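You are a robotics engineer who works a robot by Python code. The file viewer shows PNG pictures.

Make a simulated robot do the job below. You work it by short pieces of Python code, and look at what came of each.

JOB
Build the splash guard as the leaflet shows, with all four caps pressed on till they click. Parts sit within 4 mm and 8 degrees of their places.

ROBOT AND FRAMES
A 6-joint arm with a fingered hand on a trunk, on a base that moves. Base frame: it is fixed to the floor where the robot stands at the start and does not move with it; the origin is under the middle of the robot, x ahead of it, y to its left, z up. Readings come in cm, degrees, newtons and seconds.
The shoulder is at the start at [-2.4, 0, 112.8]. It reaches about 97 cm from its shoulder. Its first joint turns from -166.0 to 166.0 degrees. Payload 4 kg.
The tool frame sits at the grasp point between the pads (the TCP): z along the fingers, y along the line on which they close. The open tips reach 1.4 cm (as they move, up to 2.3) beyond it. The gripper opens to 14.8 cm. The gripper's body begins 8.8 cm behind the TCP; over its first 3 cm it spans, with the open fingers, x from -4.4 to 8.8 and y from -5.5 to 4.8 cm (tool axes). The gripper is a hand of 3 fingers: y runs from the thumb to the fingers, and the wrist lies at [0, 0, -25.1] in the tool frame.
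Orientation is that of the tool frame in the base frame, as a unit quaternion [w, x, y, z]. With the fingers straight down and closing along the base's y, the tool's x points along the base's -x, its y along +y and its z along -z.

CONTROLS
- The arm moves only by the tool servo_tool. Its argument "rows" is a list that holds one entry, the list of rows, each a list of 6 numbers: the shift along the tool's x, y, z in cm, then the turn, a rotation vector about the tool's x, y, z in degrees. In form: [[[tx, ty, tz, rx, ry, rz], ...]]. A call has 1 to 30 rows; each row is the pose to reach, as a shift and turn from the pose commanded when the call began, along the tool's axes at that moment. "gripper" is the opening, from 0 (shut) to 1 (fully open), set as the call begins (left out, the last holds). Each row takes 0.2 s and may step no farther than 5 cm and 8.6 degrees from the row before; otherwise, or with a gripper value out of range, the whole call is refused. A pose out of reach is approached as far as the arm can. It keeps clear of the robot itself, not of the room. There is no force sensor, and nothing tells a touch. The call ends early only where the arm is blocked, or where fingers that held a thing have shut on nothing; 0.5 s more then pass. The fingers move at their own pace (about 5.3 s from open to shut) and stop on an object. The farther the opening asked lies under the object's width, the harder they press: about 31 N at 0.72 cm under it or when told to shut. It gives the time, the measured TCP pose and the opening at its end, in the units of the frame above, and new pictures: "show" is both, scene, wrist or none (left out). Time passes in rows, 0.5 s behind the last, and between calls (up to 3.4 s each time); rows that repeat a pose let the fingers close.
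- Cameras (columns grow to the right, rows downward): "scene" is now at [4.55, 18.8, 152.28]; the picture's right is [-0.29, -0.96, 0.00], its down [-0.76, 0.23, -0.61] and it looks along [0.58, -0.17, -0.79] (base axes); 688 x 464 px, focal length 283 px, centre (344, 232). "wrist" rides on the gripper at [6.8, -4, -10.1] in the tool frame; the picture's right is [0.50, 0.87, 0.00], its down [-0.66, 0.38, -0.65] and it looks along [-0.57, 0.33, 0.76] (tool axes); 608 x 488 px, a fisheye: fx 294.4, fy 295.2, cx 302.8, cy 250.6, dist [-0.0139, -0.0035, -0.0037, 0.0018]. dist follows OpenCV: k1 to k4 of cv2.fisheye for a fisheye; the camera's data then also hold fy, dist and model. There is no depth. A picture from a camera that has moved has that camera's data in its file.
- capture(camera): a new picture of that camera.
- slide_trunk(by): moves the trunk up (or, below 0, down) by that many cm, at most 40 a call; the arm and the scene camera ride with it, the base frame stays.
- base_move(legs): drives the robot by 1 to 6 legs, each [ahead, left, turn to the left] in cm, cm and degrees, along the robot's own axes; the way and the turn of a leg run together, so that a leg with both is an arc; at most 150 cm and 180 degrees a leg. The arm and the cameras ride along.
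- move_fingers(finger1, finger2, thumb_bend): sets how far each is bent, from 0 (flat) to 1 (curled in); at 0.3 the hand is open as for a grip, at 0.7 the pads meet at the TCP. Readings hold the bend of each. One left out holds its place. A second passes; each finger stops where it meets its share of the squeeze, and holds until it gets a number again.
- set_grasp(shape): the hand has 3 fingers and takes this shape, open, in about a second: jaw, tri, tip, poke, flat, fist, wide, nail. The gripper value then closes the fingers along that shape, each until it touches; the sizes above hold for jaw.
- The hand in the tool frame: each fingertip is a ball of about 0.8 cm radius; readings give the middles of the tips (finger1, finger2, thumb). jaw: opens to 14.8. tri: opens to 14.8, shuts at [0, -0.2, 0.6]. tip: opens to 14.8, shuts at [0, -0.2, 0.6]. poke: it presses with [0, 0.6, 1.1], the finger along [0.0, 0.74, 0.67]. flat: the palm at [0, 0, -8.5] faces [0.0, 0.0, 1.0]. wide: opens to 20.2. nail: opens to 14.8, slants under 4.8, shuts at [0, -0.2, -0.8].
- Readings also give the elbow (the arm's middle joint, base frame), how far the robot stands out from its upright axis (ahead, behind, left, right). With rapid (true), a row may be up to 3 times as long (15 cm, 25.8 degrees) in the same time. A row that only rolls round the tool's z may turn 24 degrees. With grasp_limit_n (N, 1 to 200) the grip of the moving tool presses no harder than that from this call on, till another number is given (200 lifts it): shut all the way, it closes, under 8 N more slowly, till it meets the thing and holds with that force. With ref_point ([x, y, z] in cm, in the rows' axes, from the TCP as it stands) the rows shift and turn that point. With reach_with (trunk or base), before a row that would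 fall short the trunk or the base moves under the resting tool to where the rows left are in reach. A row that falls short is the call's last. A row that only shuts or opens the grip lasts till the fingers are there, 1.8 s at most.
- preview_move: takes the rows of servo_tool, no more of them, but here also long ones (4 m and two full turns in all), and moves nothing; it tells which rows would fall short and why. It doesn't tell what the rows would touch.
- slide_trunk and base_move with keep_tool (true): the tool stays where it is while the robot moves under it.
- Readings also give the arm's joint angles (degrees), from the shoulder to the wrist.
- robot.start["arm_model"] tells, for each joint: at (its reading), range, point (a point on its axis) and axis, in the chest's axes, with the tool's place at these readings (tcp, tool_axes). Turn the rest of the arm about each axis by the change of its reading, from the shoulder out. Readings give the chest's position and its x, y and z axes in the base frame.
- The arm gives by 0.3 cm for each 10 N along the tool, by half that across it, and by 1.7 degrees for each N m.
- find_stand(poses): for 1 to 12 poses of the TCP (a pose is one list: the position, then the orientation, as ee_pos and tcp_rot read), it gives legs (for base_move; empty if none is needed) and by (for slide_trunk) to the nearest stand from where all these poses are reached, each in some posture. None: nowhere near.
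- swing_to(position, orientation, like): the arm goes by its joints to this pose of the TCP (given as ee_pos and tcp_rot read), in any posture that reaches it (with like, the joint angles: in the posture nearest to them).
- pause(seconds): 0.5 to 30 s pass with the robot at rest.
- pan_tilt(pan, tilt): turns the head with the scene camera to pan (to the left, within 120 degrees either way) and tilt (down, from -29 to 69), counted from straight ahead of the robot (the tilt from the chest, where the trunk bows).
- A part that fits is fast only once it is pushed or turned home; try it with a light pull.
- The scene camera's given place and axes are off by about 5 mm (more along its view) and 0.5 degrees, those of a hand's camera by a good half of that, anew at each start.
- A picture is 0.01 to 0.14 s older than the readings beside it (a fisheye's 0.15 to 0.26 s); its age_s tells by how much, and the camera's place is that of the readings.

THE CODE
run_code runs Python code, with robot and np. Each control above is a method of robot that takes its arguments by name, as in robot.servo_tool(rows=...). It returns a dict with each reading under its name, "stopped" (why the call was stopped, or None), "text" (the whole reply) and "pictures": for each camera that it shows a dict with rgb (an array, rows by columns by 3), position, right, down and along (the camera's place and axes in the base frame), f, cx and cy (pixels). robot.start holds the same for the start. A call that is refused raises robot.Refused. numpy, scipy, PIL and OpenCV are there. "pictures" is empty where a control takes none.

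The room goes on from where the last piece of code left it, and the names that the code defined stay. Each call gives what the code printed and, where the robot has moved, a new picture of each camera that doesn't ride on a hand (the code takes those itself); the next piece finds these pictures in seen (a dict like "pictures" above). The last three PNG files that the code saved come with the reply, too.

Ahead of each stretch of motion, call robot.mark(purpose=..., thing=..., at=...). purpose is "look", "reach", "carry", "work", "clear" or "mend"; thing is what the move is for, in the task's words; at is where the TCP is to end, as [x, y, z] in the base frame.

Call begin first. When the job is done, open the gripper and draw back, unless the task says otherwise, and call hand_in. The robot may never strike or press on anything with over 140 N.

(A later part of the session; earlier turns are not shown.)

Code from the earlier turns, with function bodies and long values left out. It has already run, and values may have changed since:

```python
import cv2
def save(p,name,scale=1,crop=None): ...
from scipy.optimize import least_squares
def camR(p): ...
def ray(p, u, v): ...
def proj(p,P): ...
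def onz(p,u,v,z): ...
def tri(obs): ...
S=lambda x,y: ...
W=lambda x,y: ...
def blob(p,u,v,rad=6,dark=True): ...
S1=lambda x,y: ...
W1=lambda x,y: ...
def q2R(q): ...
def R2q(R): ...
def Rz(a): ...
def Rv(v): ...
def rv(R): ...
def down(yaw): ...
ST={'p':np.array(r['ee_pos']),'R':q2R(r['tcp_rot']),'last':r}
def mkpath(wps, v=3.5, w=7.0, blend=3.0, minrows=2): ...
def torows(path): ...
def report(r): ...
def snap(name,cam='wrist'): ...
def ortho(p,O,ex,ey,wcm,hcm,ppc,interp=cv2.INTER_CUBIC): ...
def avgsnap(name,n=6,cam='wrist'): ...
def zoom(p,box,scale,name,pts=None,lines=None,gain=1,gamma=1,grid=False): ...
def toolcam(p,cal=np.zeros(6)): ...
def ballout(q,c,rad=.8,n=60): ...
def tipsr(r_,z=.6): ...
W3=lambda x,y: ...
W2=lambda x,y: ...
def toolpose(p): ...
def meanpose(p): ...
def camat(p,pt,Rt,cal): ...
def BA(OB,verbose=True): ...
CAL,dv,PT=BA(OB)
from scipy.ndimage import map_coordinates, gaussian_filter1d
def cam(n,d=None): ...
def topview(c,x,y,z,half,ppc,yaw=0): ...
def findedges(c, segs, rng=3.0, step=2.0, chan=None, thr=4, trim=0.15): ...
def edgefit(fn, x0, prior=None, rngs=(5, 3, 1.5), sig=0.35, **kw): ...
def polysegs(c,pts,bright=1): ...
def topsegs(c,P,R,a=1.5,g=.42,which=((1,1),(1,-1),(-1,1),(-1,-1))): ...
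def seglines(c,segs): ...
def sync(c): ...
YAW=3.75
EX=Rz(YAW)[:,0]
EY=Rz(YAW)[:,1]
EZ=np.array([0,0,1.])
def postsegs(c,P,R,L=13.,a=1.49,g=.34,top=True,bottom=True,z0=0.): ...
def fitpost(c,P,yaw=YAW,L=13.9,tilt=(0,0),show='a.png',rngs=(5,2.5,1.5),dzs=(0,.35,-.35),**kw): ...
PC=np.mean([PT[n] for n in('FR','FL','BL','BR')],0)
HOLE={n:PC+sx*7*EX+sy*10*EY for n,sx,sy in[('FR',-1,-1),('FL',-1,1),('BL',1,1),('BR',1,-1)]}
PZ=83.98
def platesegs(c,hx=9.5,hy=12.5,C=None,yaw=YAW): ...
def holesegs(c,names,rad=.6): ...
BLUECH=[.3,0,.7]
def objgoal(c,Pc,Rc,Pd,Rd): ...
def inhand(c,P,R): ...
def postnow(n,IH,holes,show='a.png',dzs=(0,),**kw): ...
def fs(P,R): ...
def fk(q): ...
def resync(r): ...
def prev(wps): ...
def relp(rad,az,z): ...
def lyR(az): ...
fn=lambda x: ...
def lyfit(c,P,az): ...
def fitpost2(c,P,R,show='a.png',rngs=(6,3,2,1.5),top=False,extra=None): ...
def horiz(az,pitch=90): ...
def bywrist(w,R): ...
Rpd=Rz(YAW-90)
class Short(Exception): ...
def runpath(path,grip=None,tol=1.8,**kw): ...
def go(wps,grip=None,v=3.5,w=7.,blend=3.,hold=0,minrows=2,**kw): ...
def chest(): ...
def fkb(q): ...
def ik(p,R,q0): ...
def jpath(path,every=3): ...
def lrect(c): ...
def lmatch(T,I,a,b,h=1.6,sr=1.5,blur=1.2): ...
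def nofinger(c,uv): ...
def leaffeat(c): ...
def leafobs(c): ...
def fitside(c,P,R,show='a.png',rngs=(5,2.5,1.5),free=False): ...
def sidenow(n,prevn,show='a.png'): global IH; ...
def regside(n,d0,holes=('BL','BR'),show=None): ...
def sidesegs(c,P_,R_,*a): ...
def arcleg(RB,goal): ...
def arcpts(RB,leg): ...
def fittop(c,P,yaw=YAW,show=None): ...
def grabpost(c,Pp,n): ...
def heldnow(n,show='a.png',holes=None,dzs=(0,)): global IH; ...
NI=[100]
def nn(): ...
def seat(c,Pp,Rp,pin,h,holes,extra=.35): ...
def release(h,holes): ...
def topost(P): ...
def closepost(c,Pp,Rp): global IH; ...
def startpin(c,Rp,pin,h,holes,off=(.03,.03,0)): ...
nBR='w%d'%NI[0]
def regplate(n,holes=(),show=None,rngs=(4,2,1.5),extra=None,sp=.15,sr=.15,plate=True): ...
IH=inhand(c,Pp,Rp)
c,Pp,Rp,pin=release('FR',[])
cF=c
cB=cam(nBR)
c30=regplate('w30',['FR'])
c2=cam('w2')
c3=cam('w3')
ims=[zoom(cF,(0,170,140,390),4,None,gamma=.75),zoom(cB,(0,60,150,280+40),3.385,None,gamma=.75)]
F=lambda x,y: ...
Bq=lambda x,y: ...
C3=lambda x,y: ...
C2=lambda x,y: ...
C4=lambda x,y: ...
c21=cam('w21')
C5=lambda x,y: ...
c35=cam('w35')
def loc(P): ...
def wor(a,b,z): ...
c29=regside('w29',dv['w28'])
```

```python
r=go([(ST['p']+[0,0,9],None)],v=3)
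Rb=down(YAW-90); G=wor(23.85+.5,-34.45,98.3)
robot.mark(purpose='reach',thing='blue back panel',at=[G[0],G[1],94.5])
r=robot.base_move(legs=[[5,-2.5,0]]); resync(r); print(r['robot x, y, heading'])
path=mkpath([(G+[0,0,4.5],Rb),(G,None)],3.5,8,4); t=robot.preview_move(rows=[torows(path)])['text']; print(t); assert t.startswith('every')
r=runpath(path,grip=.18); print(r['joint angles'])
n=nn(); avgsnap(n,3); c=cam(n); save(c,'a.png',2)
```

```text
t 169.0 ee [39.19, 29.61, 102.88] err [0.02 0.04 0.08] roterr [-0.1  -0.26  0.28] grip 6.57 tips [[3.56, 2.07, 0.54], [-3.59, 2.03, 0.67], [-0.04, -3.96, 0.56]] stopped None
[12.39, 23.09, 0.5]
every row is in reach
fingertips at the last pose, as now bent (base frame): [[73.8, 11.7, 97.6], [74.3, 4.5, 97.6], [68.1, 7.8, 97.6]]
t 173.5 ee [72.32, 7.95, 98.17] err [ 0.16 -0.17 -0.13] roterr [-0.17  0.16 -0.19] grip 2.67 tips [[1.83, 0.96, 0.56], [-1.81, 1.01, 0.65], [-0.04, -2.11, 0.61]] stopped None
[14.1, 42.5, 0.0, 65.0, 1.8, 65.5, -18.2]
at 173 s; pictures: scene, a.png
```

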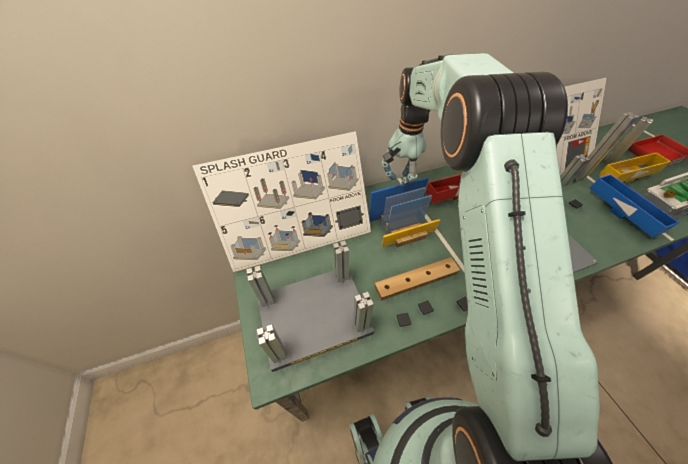

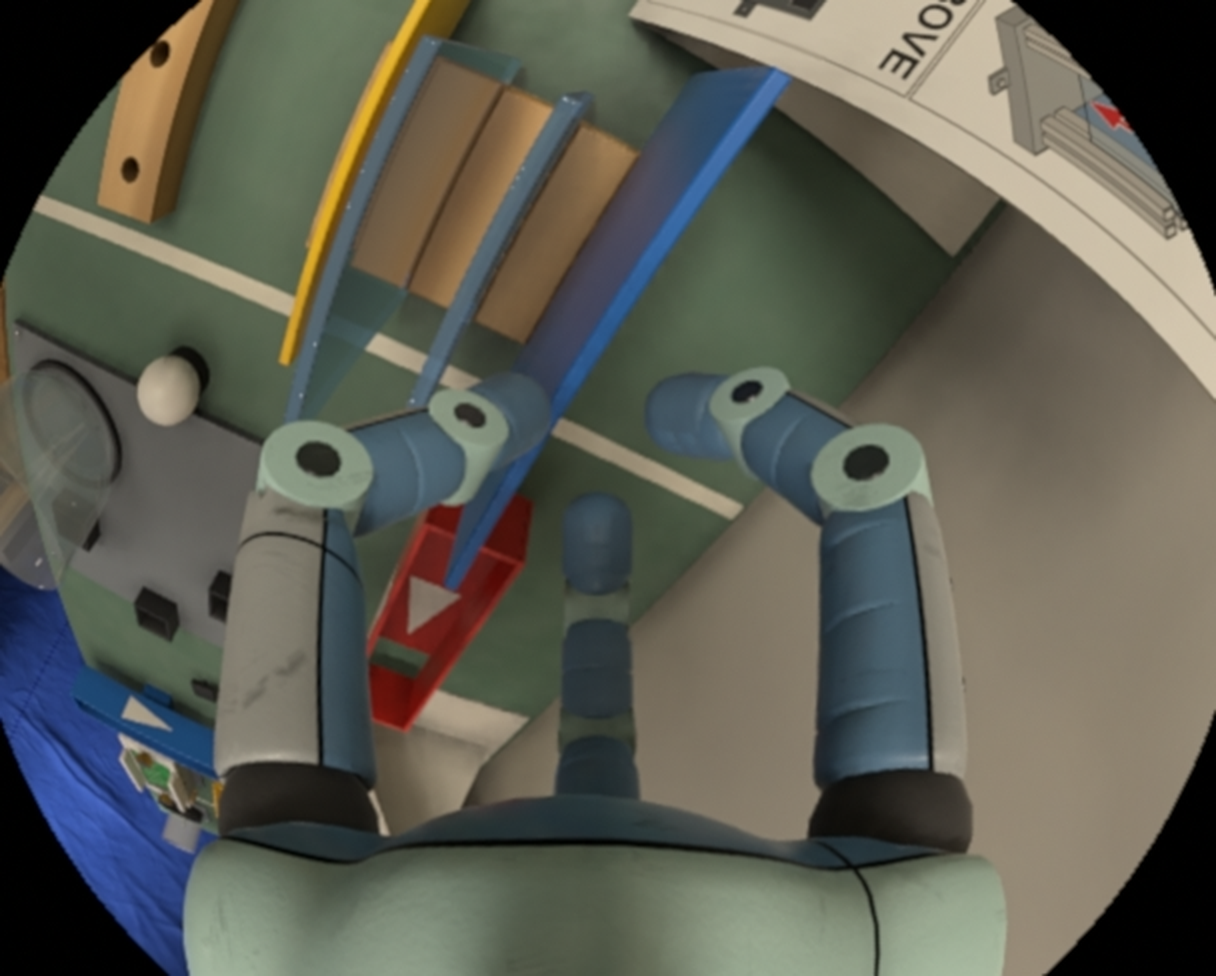

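```python
_fe=findedges
def findedges(c,segs,rng=3.,step=2.,chan=None,thr=4,trim=.15):
    if not isinstance(chan,str): return _fe(c,segs,rng,step,chan,thr,trim)
    a=c['rgb'].astype(float); out=[]; ts=np.arange(-rng-1,rng+1.01,.25); mask=c.get('mask')
    for i,(A,B,pol) in enumerate(segs):
        A=np.array(A,float);B=np.array(B,float); L=np.linalg.norm(np.diff(proj(c,[A,B]),axis=0)); n=max(3,int(L*(1-2*trim)/step))
        ss=np.linspace(trim,1-trim,n) if L>20 else np.linspace(.3,.7,3)
        Q=proj(c,A+(B-A)*ss[:,None]); D=proj(c,A+(B-A)*(ss[:,None]+.01))-Q; D/=np.linalg.norm(D,axis=1)[:,None]; N=np.c_[-D[:,1],D[:,0]]
        P=Q[:,None,None]+np.array([-.7,0,.7])[None,:,None,None]*D[:,None,None]+ts[None,None,:,None]*N[:,None,None]-.5
        pr=np.stack([map_coordinates(a[...,k],[P[...,1],P[...,0]],order=1,mode='nearest').mean(1) for k in range(3)],-1)
        SC=np.linalg.norm(gaussian_filter1d(pr,2.5,axis=1,order=1,mode='nearest')*4,axis=2)/1.73
        for s,q,nn_,sc in zip(ss,Q,N,SC):
            if not(2<q[0]<606 and 2<q[1]<486) or np.hypot(q[0]-303,q[1]-251)>318: continue
            if mask is not None and mask[int(q[1]),int(q[0])]: continue
            j=np.argmax(sc[4:-4])+4
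            if sc[j]<thr or sc[j]<sc[j-1] or sc[j]<sc[j+1]: continue
            t=ts[j]+.25*.5*(sc[j-1]-sc[j+1])/(sc[j-1]-2*sc[j]+sc[j+1]-1e-9)
            out.append((i,s,q+t*nn_,nn_,sc[j]))
    return out
def mkmask(polys):
    m=np.zeros((488,608),'u1')
    for p in polys: cv2.fillPoly(m,[(np.array(p)/2).astype('i4')],1)
    return m>0
BODY=[(180,976),(180,800),(1040,790),(1040,976)]
MASK_OPEN=mkmask([BODY,[(208,800),(210,740),(245,490),(255,440),(290,415),(360,422),(425,395),(470,380),(515,366),(558,390),(555,435),(505,480),(470,512),(380,535),(382,800)],
 [(640,400),(660,368),(760,362),(800,380),(850,420),(910,425),(945,490),(975,750),(975,800),(812,800),(815,525),(740,470),(660,455)],[(556,510),(575,488),(620,488),(638,510),(645,800),(548,800)]])
def panelsegs(c,P,R,W,Hh,t=.4,bottom=True,vmax=1.):
    T=lambda u,n,d:np.array(P)+R@[u*W/2,n*t/2,d*Hh]; cl=R.T@(c['position']-P); s=np.sign(cl[1])
    S_=[(T(-1,1,0),T(1,1,0),0),(T(-1,-1,0),T(1,-1,0),0),(T(1,-1,0),T(1,1,0),0),(T(-1,-1,0),T(-1,1,0),0),(T(1,s,0),T(1,s,vmax),0),(T(-1,s,0),T(-1,s,vmax),0)]
    if bottom: S_.append((T(-1,s,1),T(1,s,1),0))
    return S_
def fitpanel(c,P,R,W,Hh,t=.4,show='a.png',rngs=(8,4,2,1.5),sp=(1,1,1),sr=(5,5,5),sw=1e-3,mask=None,thr=2.5,**kw):
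    c=dict(c); c['mask']=mask
    def pose(x): return np.array(P)+R@x[:3],R@Rv(x[3:6])
    fn=lambda x:[(c,panelsegs(c,*pose(x),W+x[6],Hh+x[7],t+x[8],**kw),'rgb')]
    x,sd,rms,E=edgefit(fn,np.zeros(9),prior=lambda x:x/np.r_[sp,sr,np.ones(3)*sw],rngs=rngs,thr=thr,trim=.03)
    P_,R_=pose(x); print('panel',x,'sd',sd[:6],'rms %.2f'%rms,np.bincount(E[0][0]),'\n   in tool',c['tR'].T@(P_-c['tp']),rv(c['tR'].T@R_))
    if show: zoom(c,(130,0,500,380),2.6,show,lines=[proj(c,np.linspace(s[0],s[1],40)) for s in fn(x)[0][1]])
    return P_,R_
A=onz(c,782/2,71/2,95.2);B=onz(c,453/2,589/2,95.2);print(loc(A),loc(B),np.linalg.norm(A-B))
cb0=c
Pp,Rp=fitpanel(c,(A+B)/2,Rb,18.35,13,mask=MASK_OPEN,sw=np.array([1e-3,.3,.1]),rngs=(3,2,1.5)); print(loc(Pp))
```

```text
[ 23.51 -25.24  95.2 ] [ 23.68 -43.68  95.2 ] 18.444325144895274
panel [ 0.1  -0.06 -0.13  0.54 -0.93  0.09  0.   -0.61  0.04] sd [0.02 0.01 0.03 0.13 0.17 0.04] rms 0.25 [137 112   3   3  19  13  79] 
   in tool [ 0.22 -0.88  2.85] [ 0.33 -0.79 -0.01]
[ 23.54 -34.36  95.33]
at 173 s; pictures: a.png
```

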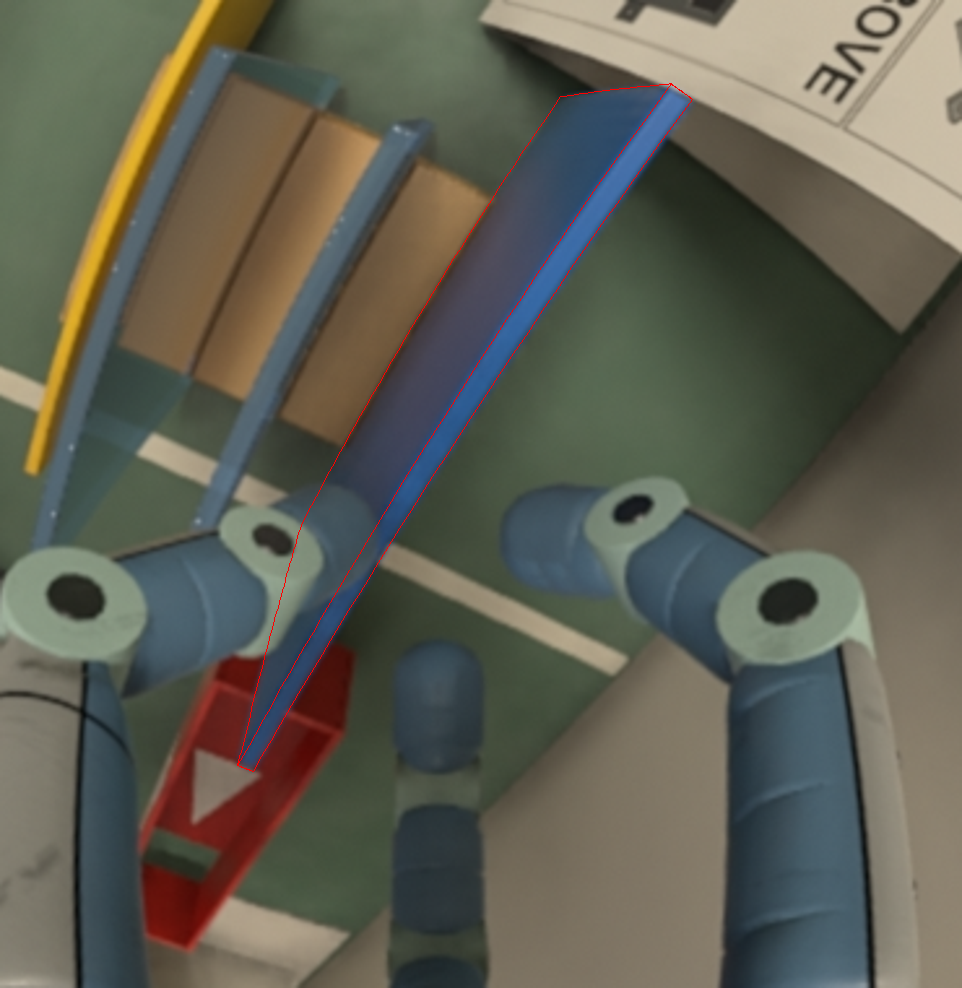

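```python
def tmove(c,d): return ST['p']+c['tR']@np.array(d,float)
r=go([(tmove(c,[.2,-.38,1.0]),None),(tmove(c,[.2,-.38,3.7]),None)],v=.9,blend=.3)
n=nn(); avgsnap(n,3); c=cam(n)
Pp,Rp=fitpanel(c,Pp,Rb,18.35,13,mask=MASK_OPEN,bottom=False,vmax=.9); print(loc(Pp))
```

```text
t 175.1 ee [71.67, 8.14, 94.45] err [-0.09 -0.14 -0.15] roterr [-0.17  0.32  0.06] grip 2.67 tips [[1.83, 0.96, 0.56], [-1.81, 1.01, 0.65], [-0.04, -2.11, 0.61]] stopped None
panel [-0.29 -0.33 -0.81 -1.29  1.2  -0.53 -0.    0.    0.  ] sd [0.01 0.01 0.04 0.11 0.09 0.03] rms 0.32 [142 168   3   1  28  34] 
   in tool [-0.26 -0.72 -1.67] [-1.54  1.27 -0.56]
[ 23.21 -34.65  96.14]
at 175 s; pictures: scene, a.png
```

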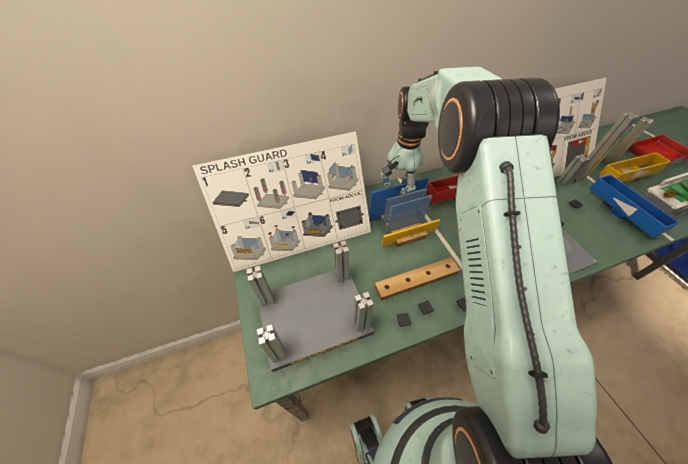

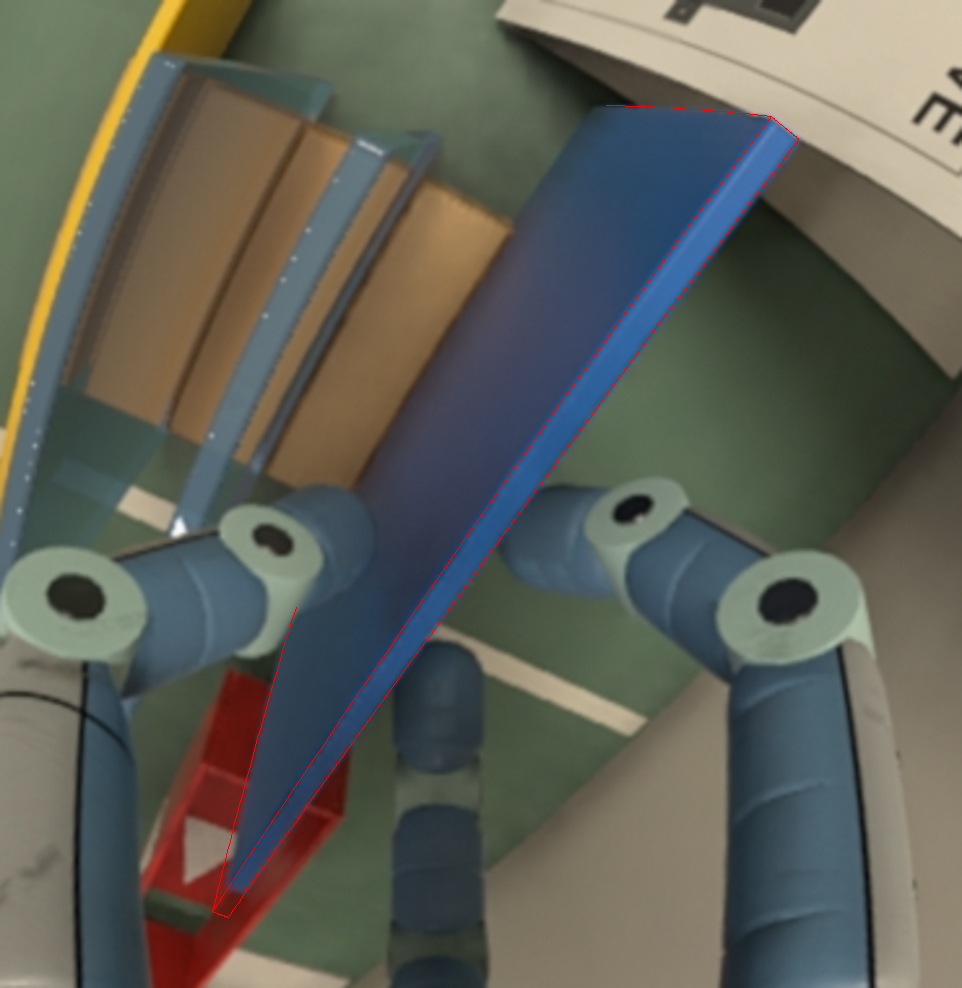

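```python
_ps=panelsegs
def panelsegs(c,P,R,W,Hh,t=.4,**kw):
    S_=_ps(c,P,R,W,Hh,t,**kw); return S_+S_[2:4]*6
A=onz(c,130+785/2.6,127/2.6,95.25);B=onz(c,130+238/2.6,890/2.6,95.25);print(loc(A),loc(B),np.linalg.norm(A-B))
print(tri([(cb0,782/2,71/2),(c,130+785/2.6,127/2.6)]))
Pp,Rp=fitpanel(c,(A+B)/2,Rb,18.4,13,mask=MASK_OPEN,bottom=False,vmax=.9,rngs=(3,2,1.5),show=None); print(loc(Pp))
t=c['tR'].T@(Pp-c['tp']); assert abs(t[1]+.5)<.35
r=go([(tmove(c,[0,t[1]+.35,0]),None)],grip=0.,hold=6,grasp_limit_n=12); print(r['bend'])
n=nn(); avgsnap(n,3); c=cam(n); save(c,'b.png',2)
```

```text
[ 23.49 -25.22  95.25] [ 23.56 -43.61  95.25] 18.394207247547904
(array([70.71, 17.26, 95.25]), array([0.02, 0.02]))
panel [-0.03 -0.01 -0.05  0.91  0.    0.01 -0.    0.    0.  ] sd [0.01 0.   0.01 0.07 0.07 0.03] rms 0.33 [141 163   3   3  31  37   3   3   3   3   3   3   3   3   3   3   3   3] 
   in tool [-0.04 -0.41 -0.83] [ 0.67  0.07 -0.02]
[ 23.51 -34.44  95.3 ]
t 178.1 ee [71.7, 8.25, 94.44] err [-0.   -0.03 -0.16] roterr [-0.17  0.32  0.06] grip 0.58 tips [[0.61, 0.46, 0.37], [-0.51, 0.37, 0.54], [0.0, -1.24, 0.63]] stopped None
[0.71, 0.71, 0.67]
at 178 s; pictures: scene, b.png
```

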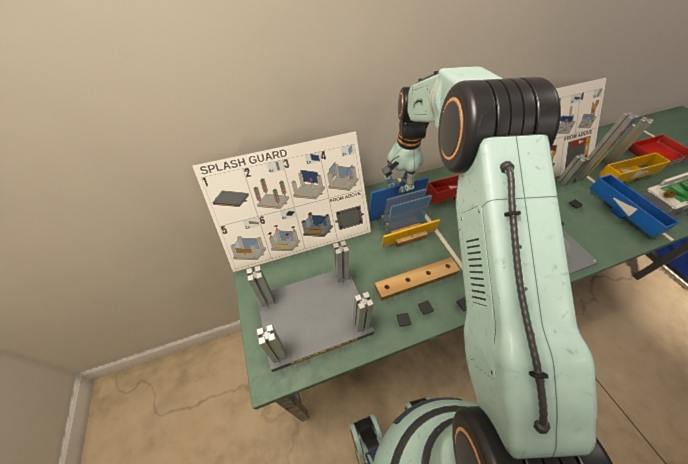

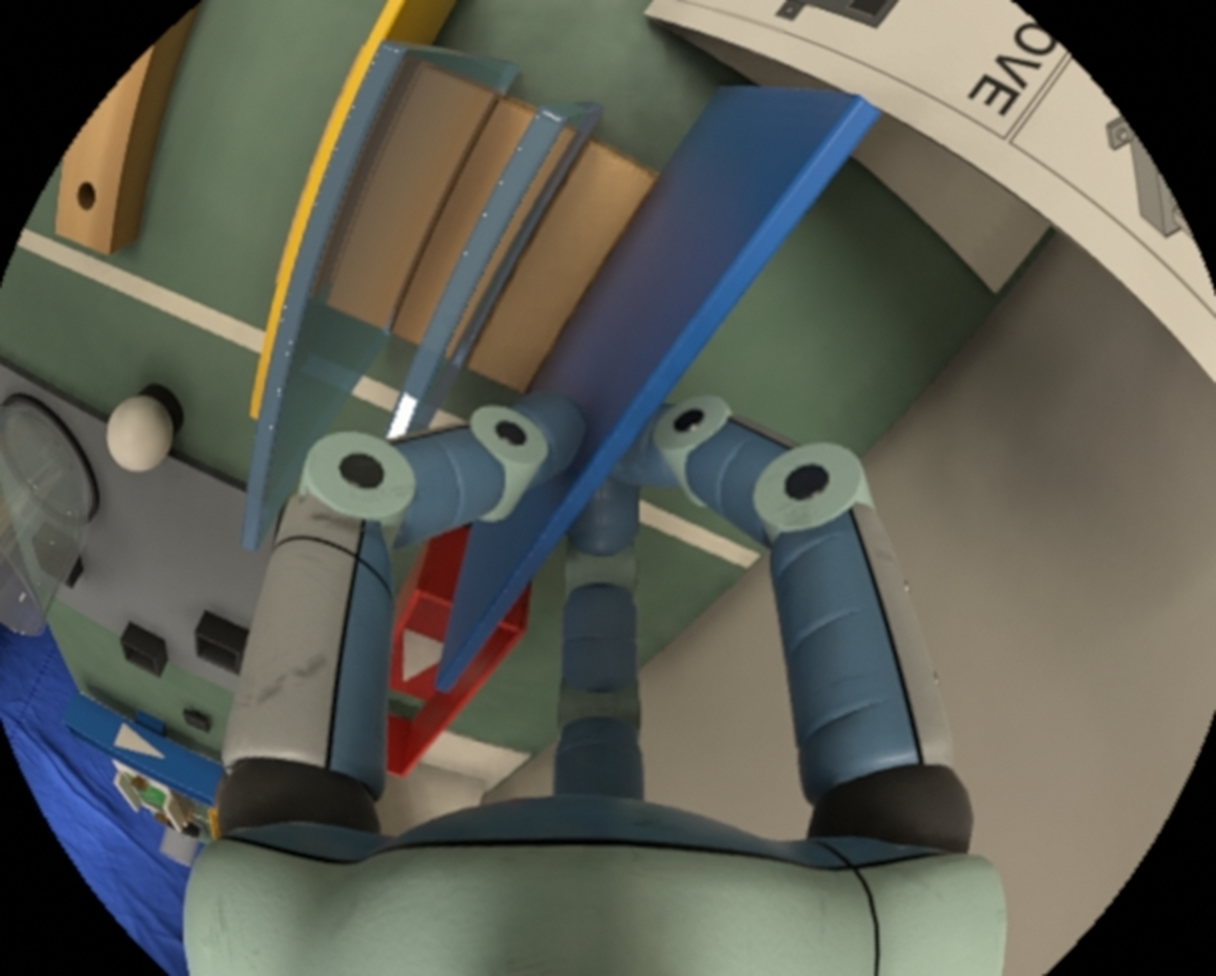

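```python
MASK_SHUT=mkmask([BODY,[(215,800),(218,740),(272,490),(298,455),(330,425),(385,425),(410,440),(465,420),(490,398),(555,388),(590,415),(588,465),(530,505),(495,530),(400,555),(395,800)],
 [(650,425),(680,390),(735,395),(790,440),(850,438),(875,500),(960,740),(985,800),(805,800),(768,545),(700,515),(660,495),(650,460)]])
IH=inhand(c,Pp,Rp)
robot.mark(purpose='carry',thing='blue panel into the slots of the back posts',at=wor(7.4,0,96.2).tolist())
r=go([(ST['p']+[0,0,4.5],None)],v=1.2)
n=nn(); avgsnap(n,3); c=cam(n); save(c,'b.png',2)
```

```text
t 179.7 ee [71.61, 8.17, 98.9] err [-0.09 -0.11 -0.2 ] roterr [-0.17  0.32  0.06] grip 0.58 tips [[0.61, 0.46, 0.37], [-0.51, 0.37, 0.54], [0.0, -1.24, 0.63]] stopped None
at 180 s; pictures: scene, b.png
```

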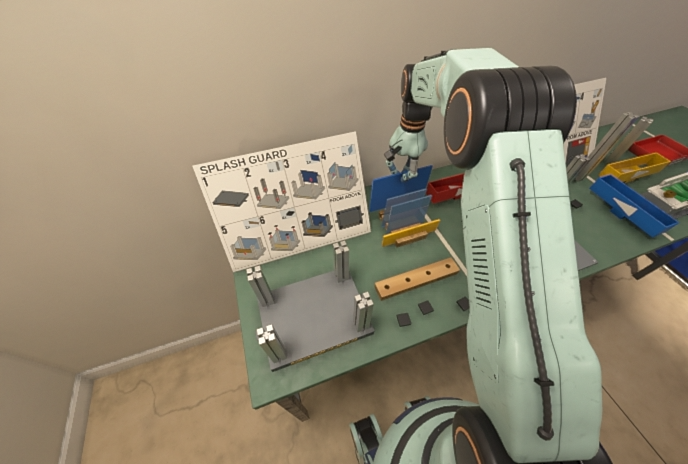

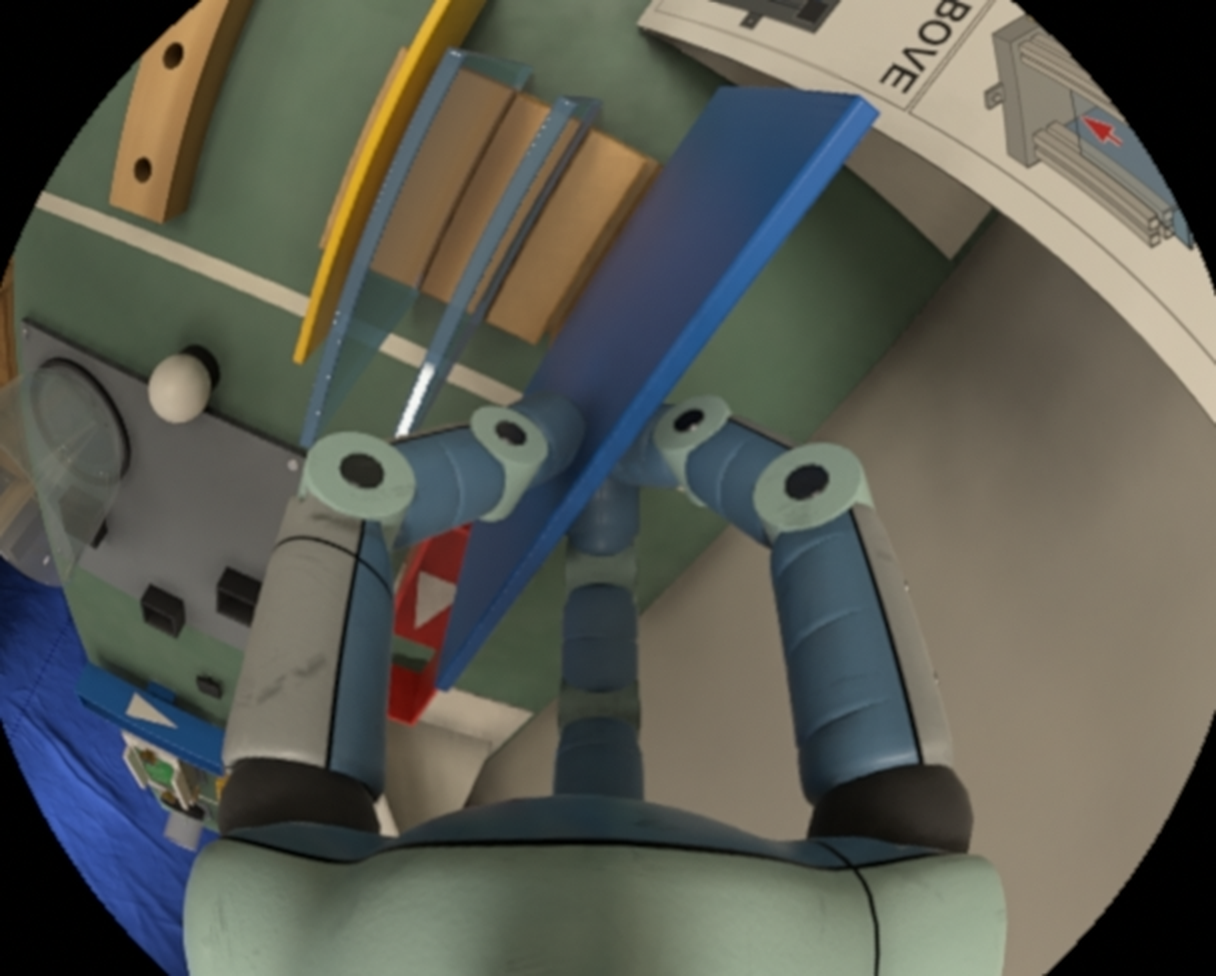

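```python
Pp,Rp=fitpanel(c,c['tp']+c['tR']@IH[0],c['tR']@IH[1],18.4,13,mask=MASK_SHUT,rngs=(4,2,1.5),sw=np.array([1e-3,.2,.05]),show=None); IH=inhand(c,Pp,Rp)
g=objgoal(c,Pp,Rp,wor(7,0,98+13+1.6),Rb)
p0=ST['p'].copy()
path=mkpath([(np.r_[p0[:2],111.5],None),(np.r_[p0[:2]+[-12,6],114.5],g[1]),(np.r_[g[0][:2],114.5],None),g],2.8,6,3)
t=robot.preview_move(rows=[torows(path)])['text']; print(t); assert t.startswith('every')
r=runpath(path)
n=nn(); avgsnap(n,4); c=regplate(n,show='b.png')
Pp,Rp=fitpanel(c,c['tp']+c['tR']@IH[0],c['tR']@IH[1],18.4,13,mask=MASK_SHUT,rngs=(4,2,1.5),sw=np.array([1e-3,.2,.05]))
```

```text
panel [ 0.09 -0.07 -0.13 -1.17 -0.15  0.14  0.   -0.23  0.06] sd [0.01 0.   0.01 0.07 0.06 0.02] rms 0.26 [170 168   3   3  30  30  83   3   3   3   3   3   3   3   3   3   3   3   3] 
   in tool [-0.06 -0.37 -0.96] [-0.52 -0.1   0.16]
every row is in reach
fingertips at the last pose, as now bent (base frame): [[53.4, 42.1, 111.3], [53.4, 41.0, 111.2], [51.8, 41.4, 111.1]]
t 184.5 ee [52.89, 41.75, 111.6] err [-0.12  0.16 -0.15] roterr [ 0.07 -0.01 -0.22] grip 0.58 tips [[0.61, 0.46, 0.37], [-0.51, 0.37, 0.54], [0.0, -1.24, 0.63]] stopped None
reg [ 0.29  0.17  0.35 -0.08  0.11 -0.03] leaf 20 rms 0.24 tcp [ 53.2   41.86 111.9 ]
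panel [-0.06 -0.04 -0.12 -0.74  1.06 -0.04 -0.    0.41  0.04] sd [0.01 0.01 0.01 0.08 0.1  0.03] rms 0.37 [170 170   3   3  29  30  83   3   3   3   3   3   3   3   3   3   3   3   3] 
   in tool [-0.12 -0.4  -1.09] [-1.26  0.96  0.11]
at 185 s; pictures: scene, b.png, a.png
```

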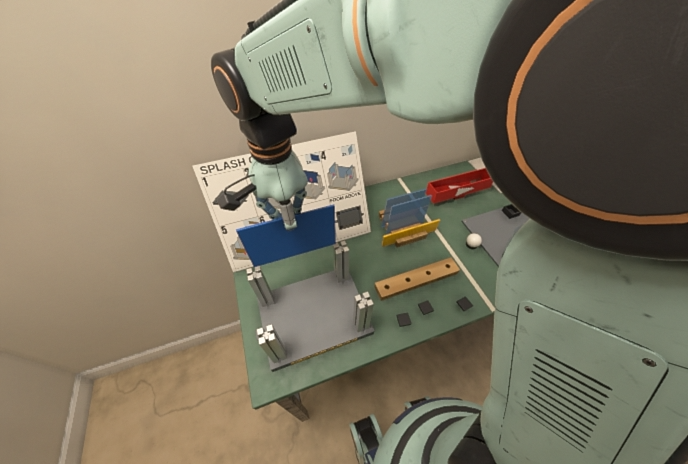

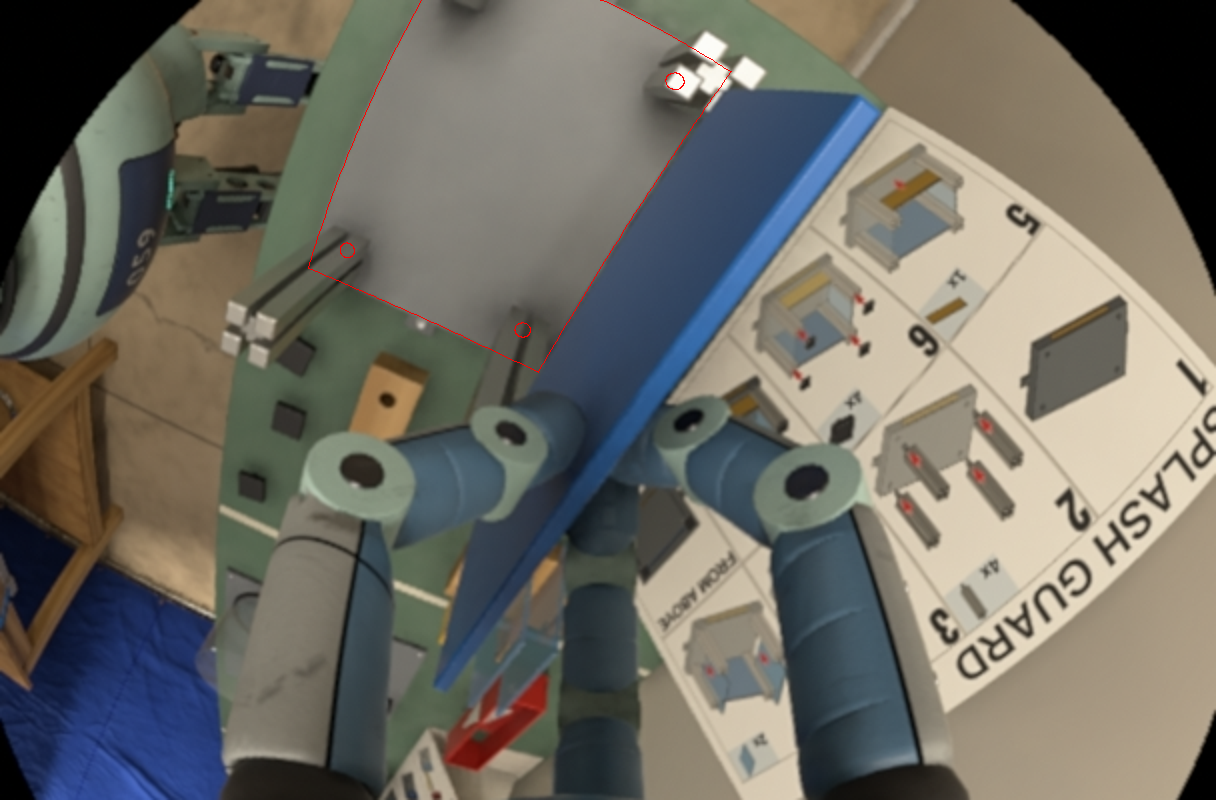

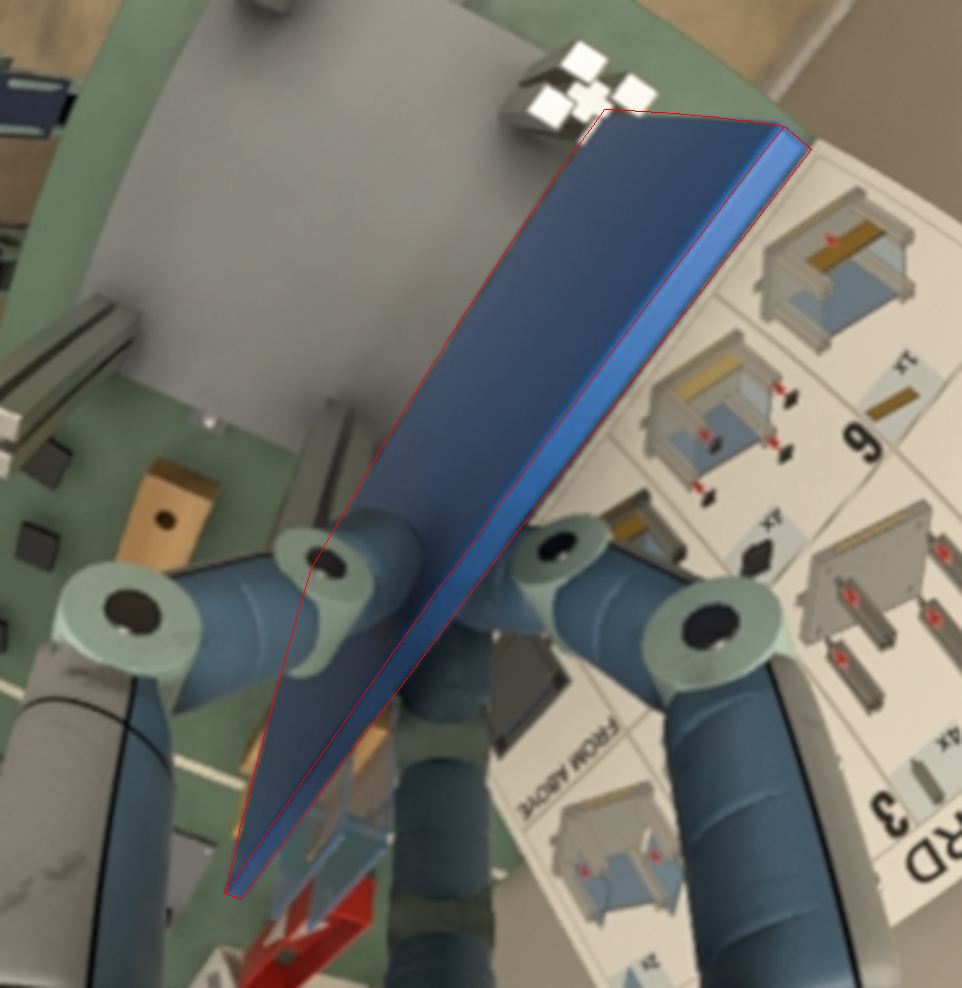

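```python
PY={'FL':YAW,'FR':4.0,'BL':2.8,'BR':3.46}
PTOP={h:HOLE[h]+[0,0,14.02] for h in HOLE}
def scam(p,x):
    q=dict(p); R=Rv(x[3:])@camR(p); q['position']=p['position']+x[:3]; q['right'],q['down'],q['along']=R.T; return q
SD=np.zeros(6)
def regscene(p,posts=HOLE,show=None,rngs=(2,1.5),x0=None):
    global SD
    def fn(x):
        q=scam(p,x); return [(q,sum([topsegs(q,PTOP[h],Rz(PY[h]),1.48,.32) for h in posts],[])),(q,platesegs(q),BLUECH)]
    x,sd,rms,E=edgefit(fn,SD if x0 is None else x0,prior=lambda x:(x-SD)/[.3,.3,.3,.3,.3,.3],rngs=rngs,trim=.2)
    SD=x; q=scam(p,x); print('scene',x,'rms %.2f'%rms)
    if show: zoom(q,(220,190,400,380),5,show,lines=sum([seglines(q,m[1]) for m in fn(x)],[]))
    return q
sp_=avgsnap('s'+n,5,'scene')
obs={'BL':(253.5,272.5),'BR':(340,246),'FR':(364,298),'FL':(266,332.5)}
SD=least_squares(lambda x:np.r_[np.concatenate([proj(scam(sp_,x),PTOP[h])[0]-obs[h] for h in obs]),x/.5],np.zeros(6)).x
sq=regscene(sp_,show='c.png')
def silsegs(c,P,R,W,Hh,t=.4):
    cl=R.T@(c['position']-P); s=np.sign(cl[1]); T=lambda u,n,d:np.array(P)+R@[u*W/2,n*t/2,d*Hh]
    S_=[(T(-1,s,1),T(1,s,1),0),(T(-1,-s,0),T(1,-s,0),0)]
    for u in(1,-1):
        k=-s if u*cl[0]>W/2 else s; S_.append((T(u,k,0),T(u,k,1),0))
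    return S_
def fitsil(cs,P,R,W,Hh,t=.36,show=('a.png','b.png'),rngs=(4,2,1.5),sw=(1e-3,1e-3),thr=2.5,sp=1.,sr=3.):
    def pose(x): return np.array(P)+R@x[:3],R@Rv(x[3:6])
    fn=lambda x:[(c,silsegs(c,*pose(x),W+x[6],Hh+x[7],t),'rgb') for c in cs]
    x,sd,rms,E=edgefit(fn,np.zeros(8),prior=lambda x:x/np.r_[np.ones(3)*sp,np.ones(3)*sr,sw],rngs=rngs,thr=thr,trim=.04,step=3)
    P_,R_=pose(x); c=cs[0]; print('sil',x,'rms %.2f'%rms,[np.bincount(e[0]) for e in E if e is not None],'\n   in tool',c['tR'].T@(P_-c['tp']),rv(c['tR'].T@R_))
    print('   corners',loc(P_+R_@[W/2,0,Hh+x[7]]),loc(P_+R_@[-W/2,0,Hh+x[7]]),'top',loc(P_))
    for m,nm in zip(fn(x),show or ()):
        L=[proj(m[0],np.linspace(s[0],s[1],40)) for s in m[1]]; uv=np.vstack(L); lo=np.maximum(uv.min(0)-30,0).astype(int);hi=(uv.max(0)+30).astype(int)
        zoom(m[0],(*lo,*hi),min(8,1000/(hi-lo).max()),nm,lines=L)
    return P_,R_
c['mask']=MASK_SHUT
Pp,Rp=fitsil([c,sq],Pp,Rp,18.4,13,sw=(.1,.2))
for h in('BL','FR'):
    x=fittop(c,PTOP[h]); print(h,loc(x[:3]))
```

```text
scene [ 0.04 -0.85 -0.45  0.02 -0.6   0.26] rms 0.24
sil [-0.01  0.04 -0.    0.43 -0.54  0.27  0.06  0.33] rms 0.33 [array([ 54, 111,  19,  20]), array([26, 13, 13, 12])] 
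   in tool [-0.13 -0.36 -1.09] [-0.82  0.42  0.38]
   corners [ 7.47  9.68 99.77] [ 7.29 -8.71 99.55] top [  7.28   0.33 112.99]
top [52.06 51.43 97.95  2.71] rms 0.32
BL [ 7.12 10.09 97.95]
top [39.31 30.48 98.01  4.06] rms 0.26
FR [-6.97 -9.99 98.01]
at 185 s; pictures: c.png, a.png, b.png
```

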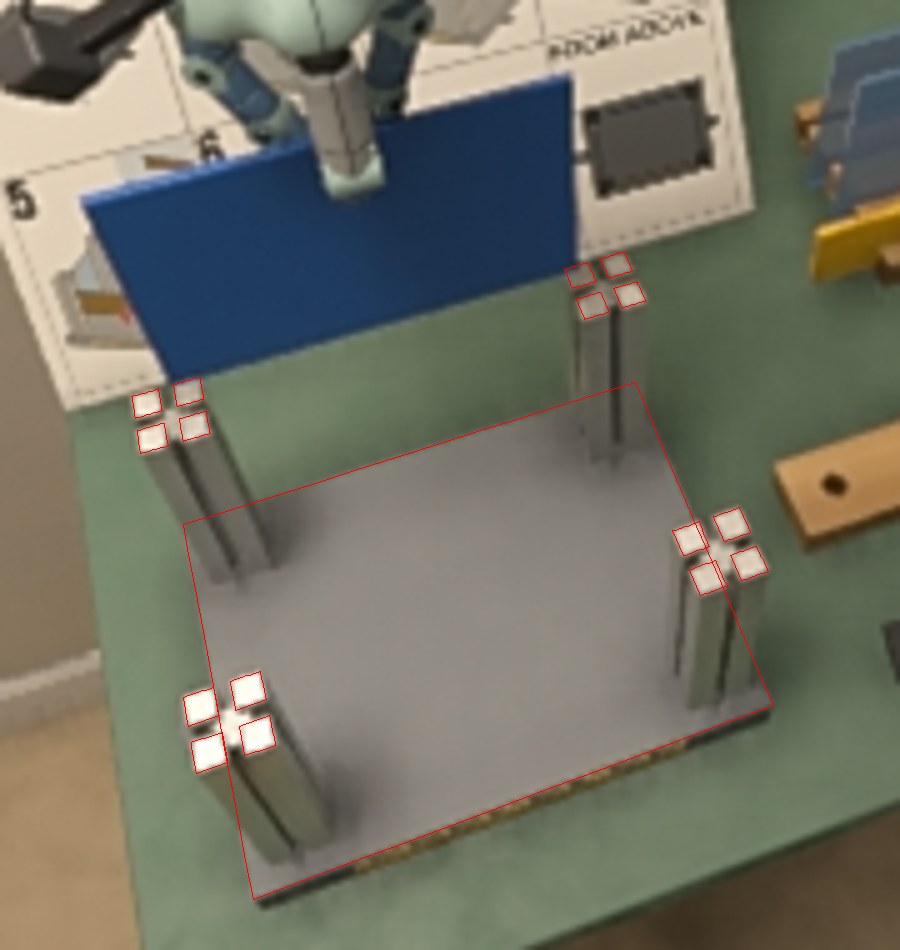

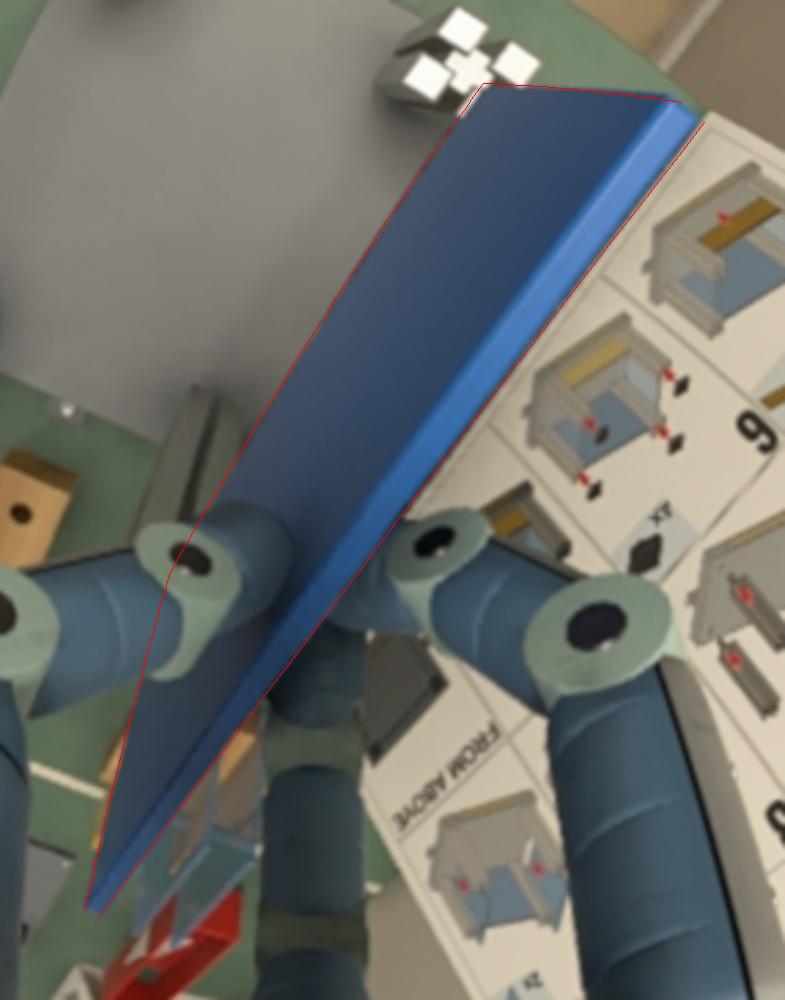

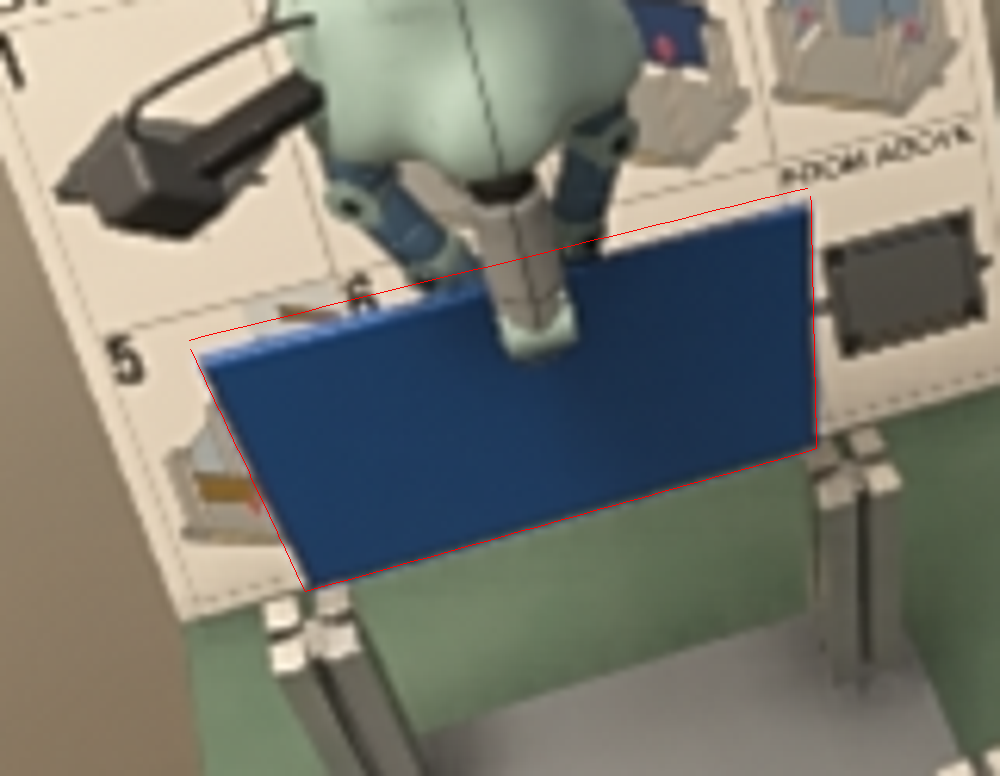

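```python
_sil=silsegs
def silsegs(c,P,R,W,Hh,t=.4):
    S_=_sil(c,P,R,W,Hh,t)
    if c.get('model')!='fisheye': S_=[S_[0]]+[(a+(b-a)*max(0,1-4/Hh),b,0) for a,b,_ in S_[2:]]
    return S_
def regtops(n,tops,show=None):
    return regplate(n,show=show,extra=lambda c:sum([topsegs(c,PTOP[h],Rz(PY[h]),1.47,.35,w) for h,w in tops],[]))
ALL4=((1,1),(1,-1),(-1,1),(-1,-1))
TB=[('BL',((1,1),(-1,1),(-1,-1))),('FR',ALL4)]
regplate(n,plate=False)
c=regtops(n,TB); c['mask']=MASK_SHUT
for h in('BL','FR'):
    x=fittop(c,PTOP[h]); print(h,loc(x[:3]))
P1,R1=fitsil([c],c['tp']+c['tR']@[-.05,-.38,-.9],c['tR'],18.4,13,sw=(1e-3,1e-3),show=None)
Pp,Rp=fitsil([c,sq],P1,R1,18.4,13,sw=(.05,.2))
```

```text
reg [ 0.14  0.15  0.24 -0.1  -0.26  0.05] leaf 20 rms 0.00 tcp [ 53.06  41.84 111.8 ]
reg [ 0.17  0.1   0.35  0.03 -0.07  0.09] leaf 20 rms 0.29 tcp [ 53.09  41.8  111.9 ]
top [51.97 51.4  97.95  2.83] rms 0.32
BL [ 7.03 10.05 97.95]
top [39.29 30.46 98.    4.17] rms 0.26
FR [ -6.99 -10.01  98.  ]
sil [-0.42 -0.1  -0.48 -1.02  2.74 -0.5   0.   -0.  ] rms 0.30 [array([ 54, 110,  14,  21])] 
   in tool [-0.47 -0.48 -1.38] [-1.02  2.74 -0.5 ]
   corners [  7.15   9.82 100.8 ] [ 7.29 -8.56 99.81] top [  7.04  -0.07 113.28]
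sil [ 0.    0.04  0.11 -0.07 -0.56  0.2   0.04  0.36] rms 0.30 [array([ 55, 110,  12,  20]), array([26,  3,  3])] 
   in tool [-0.46 -0.44 -1.28] [-1.09  2.18 -0.29]
   corners [  7.25   9.72 100.24] [ 7.32 -8.66 99.43] top [  7.08  -0.06 113.18]
at 185 s; pictures: a.png, b.png
```

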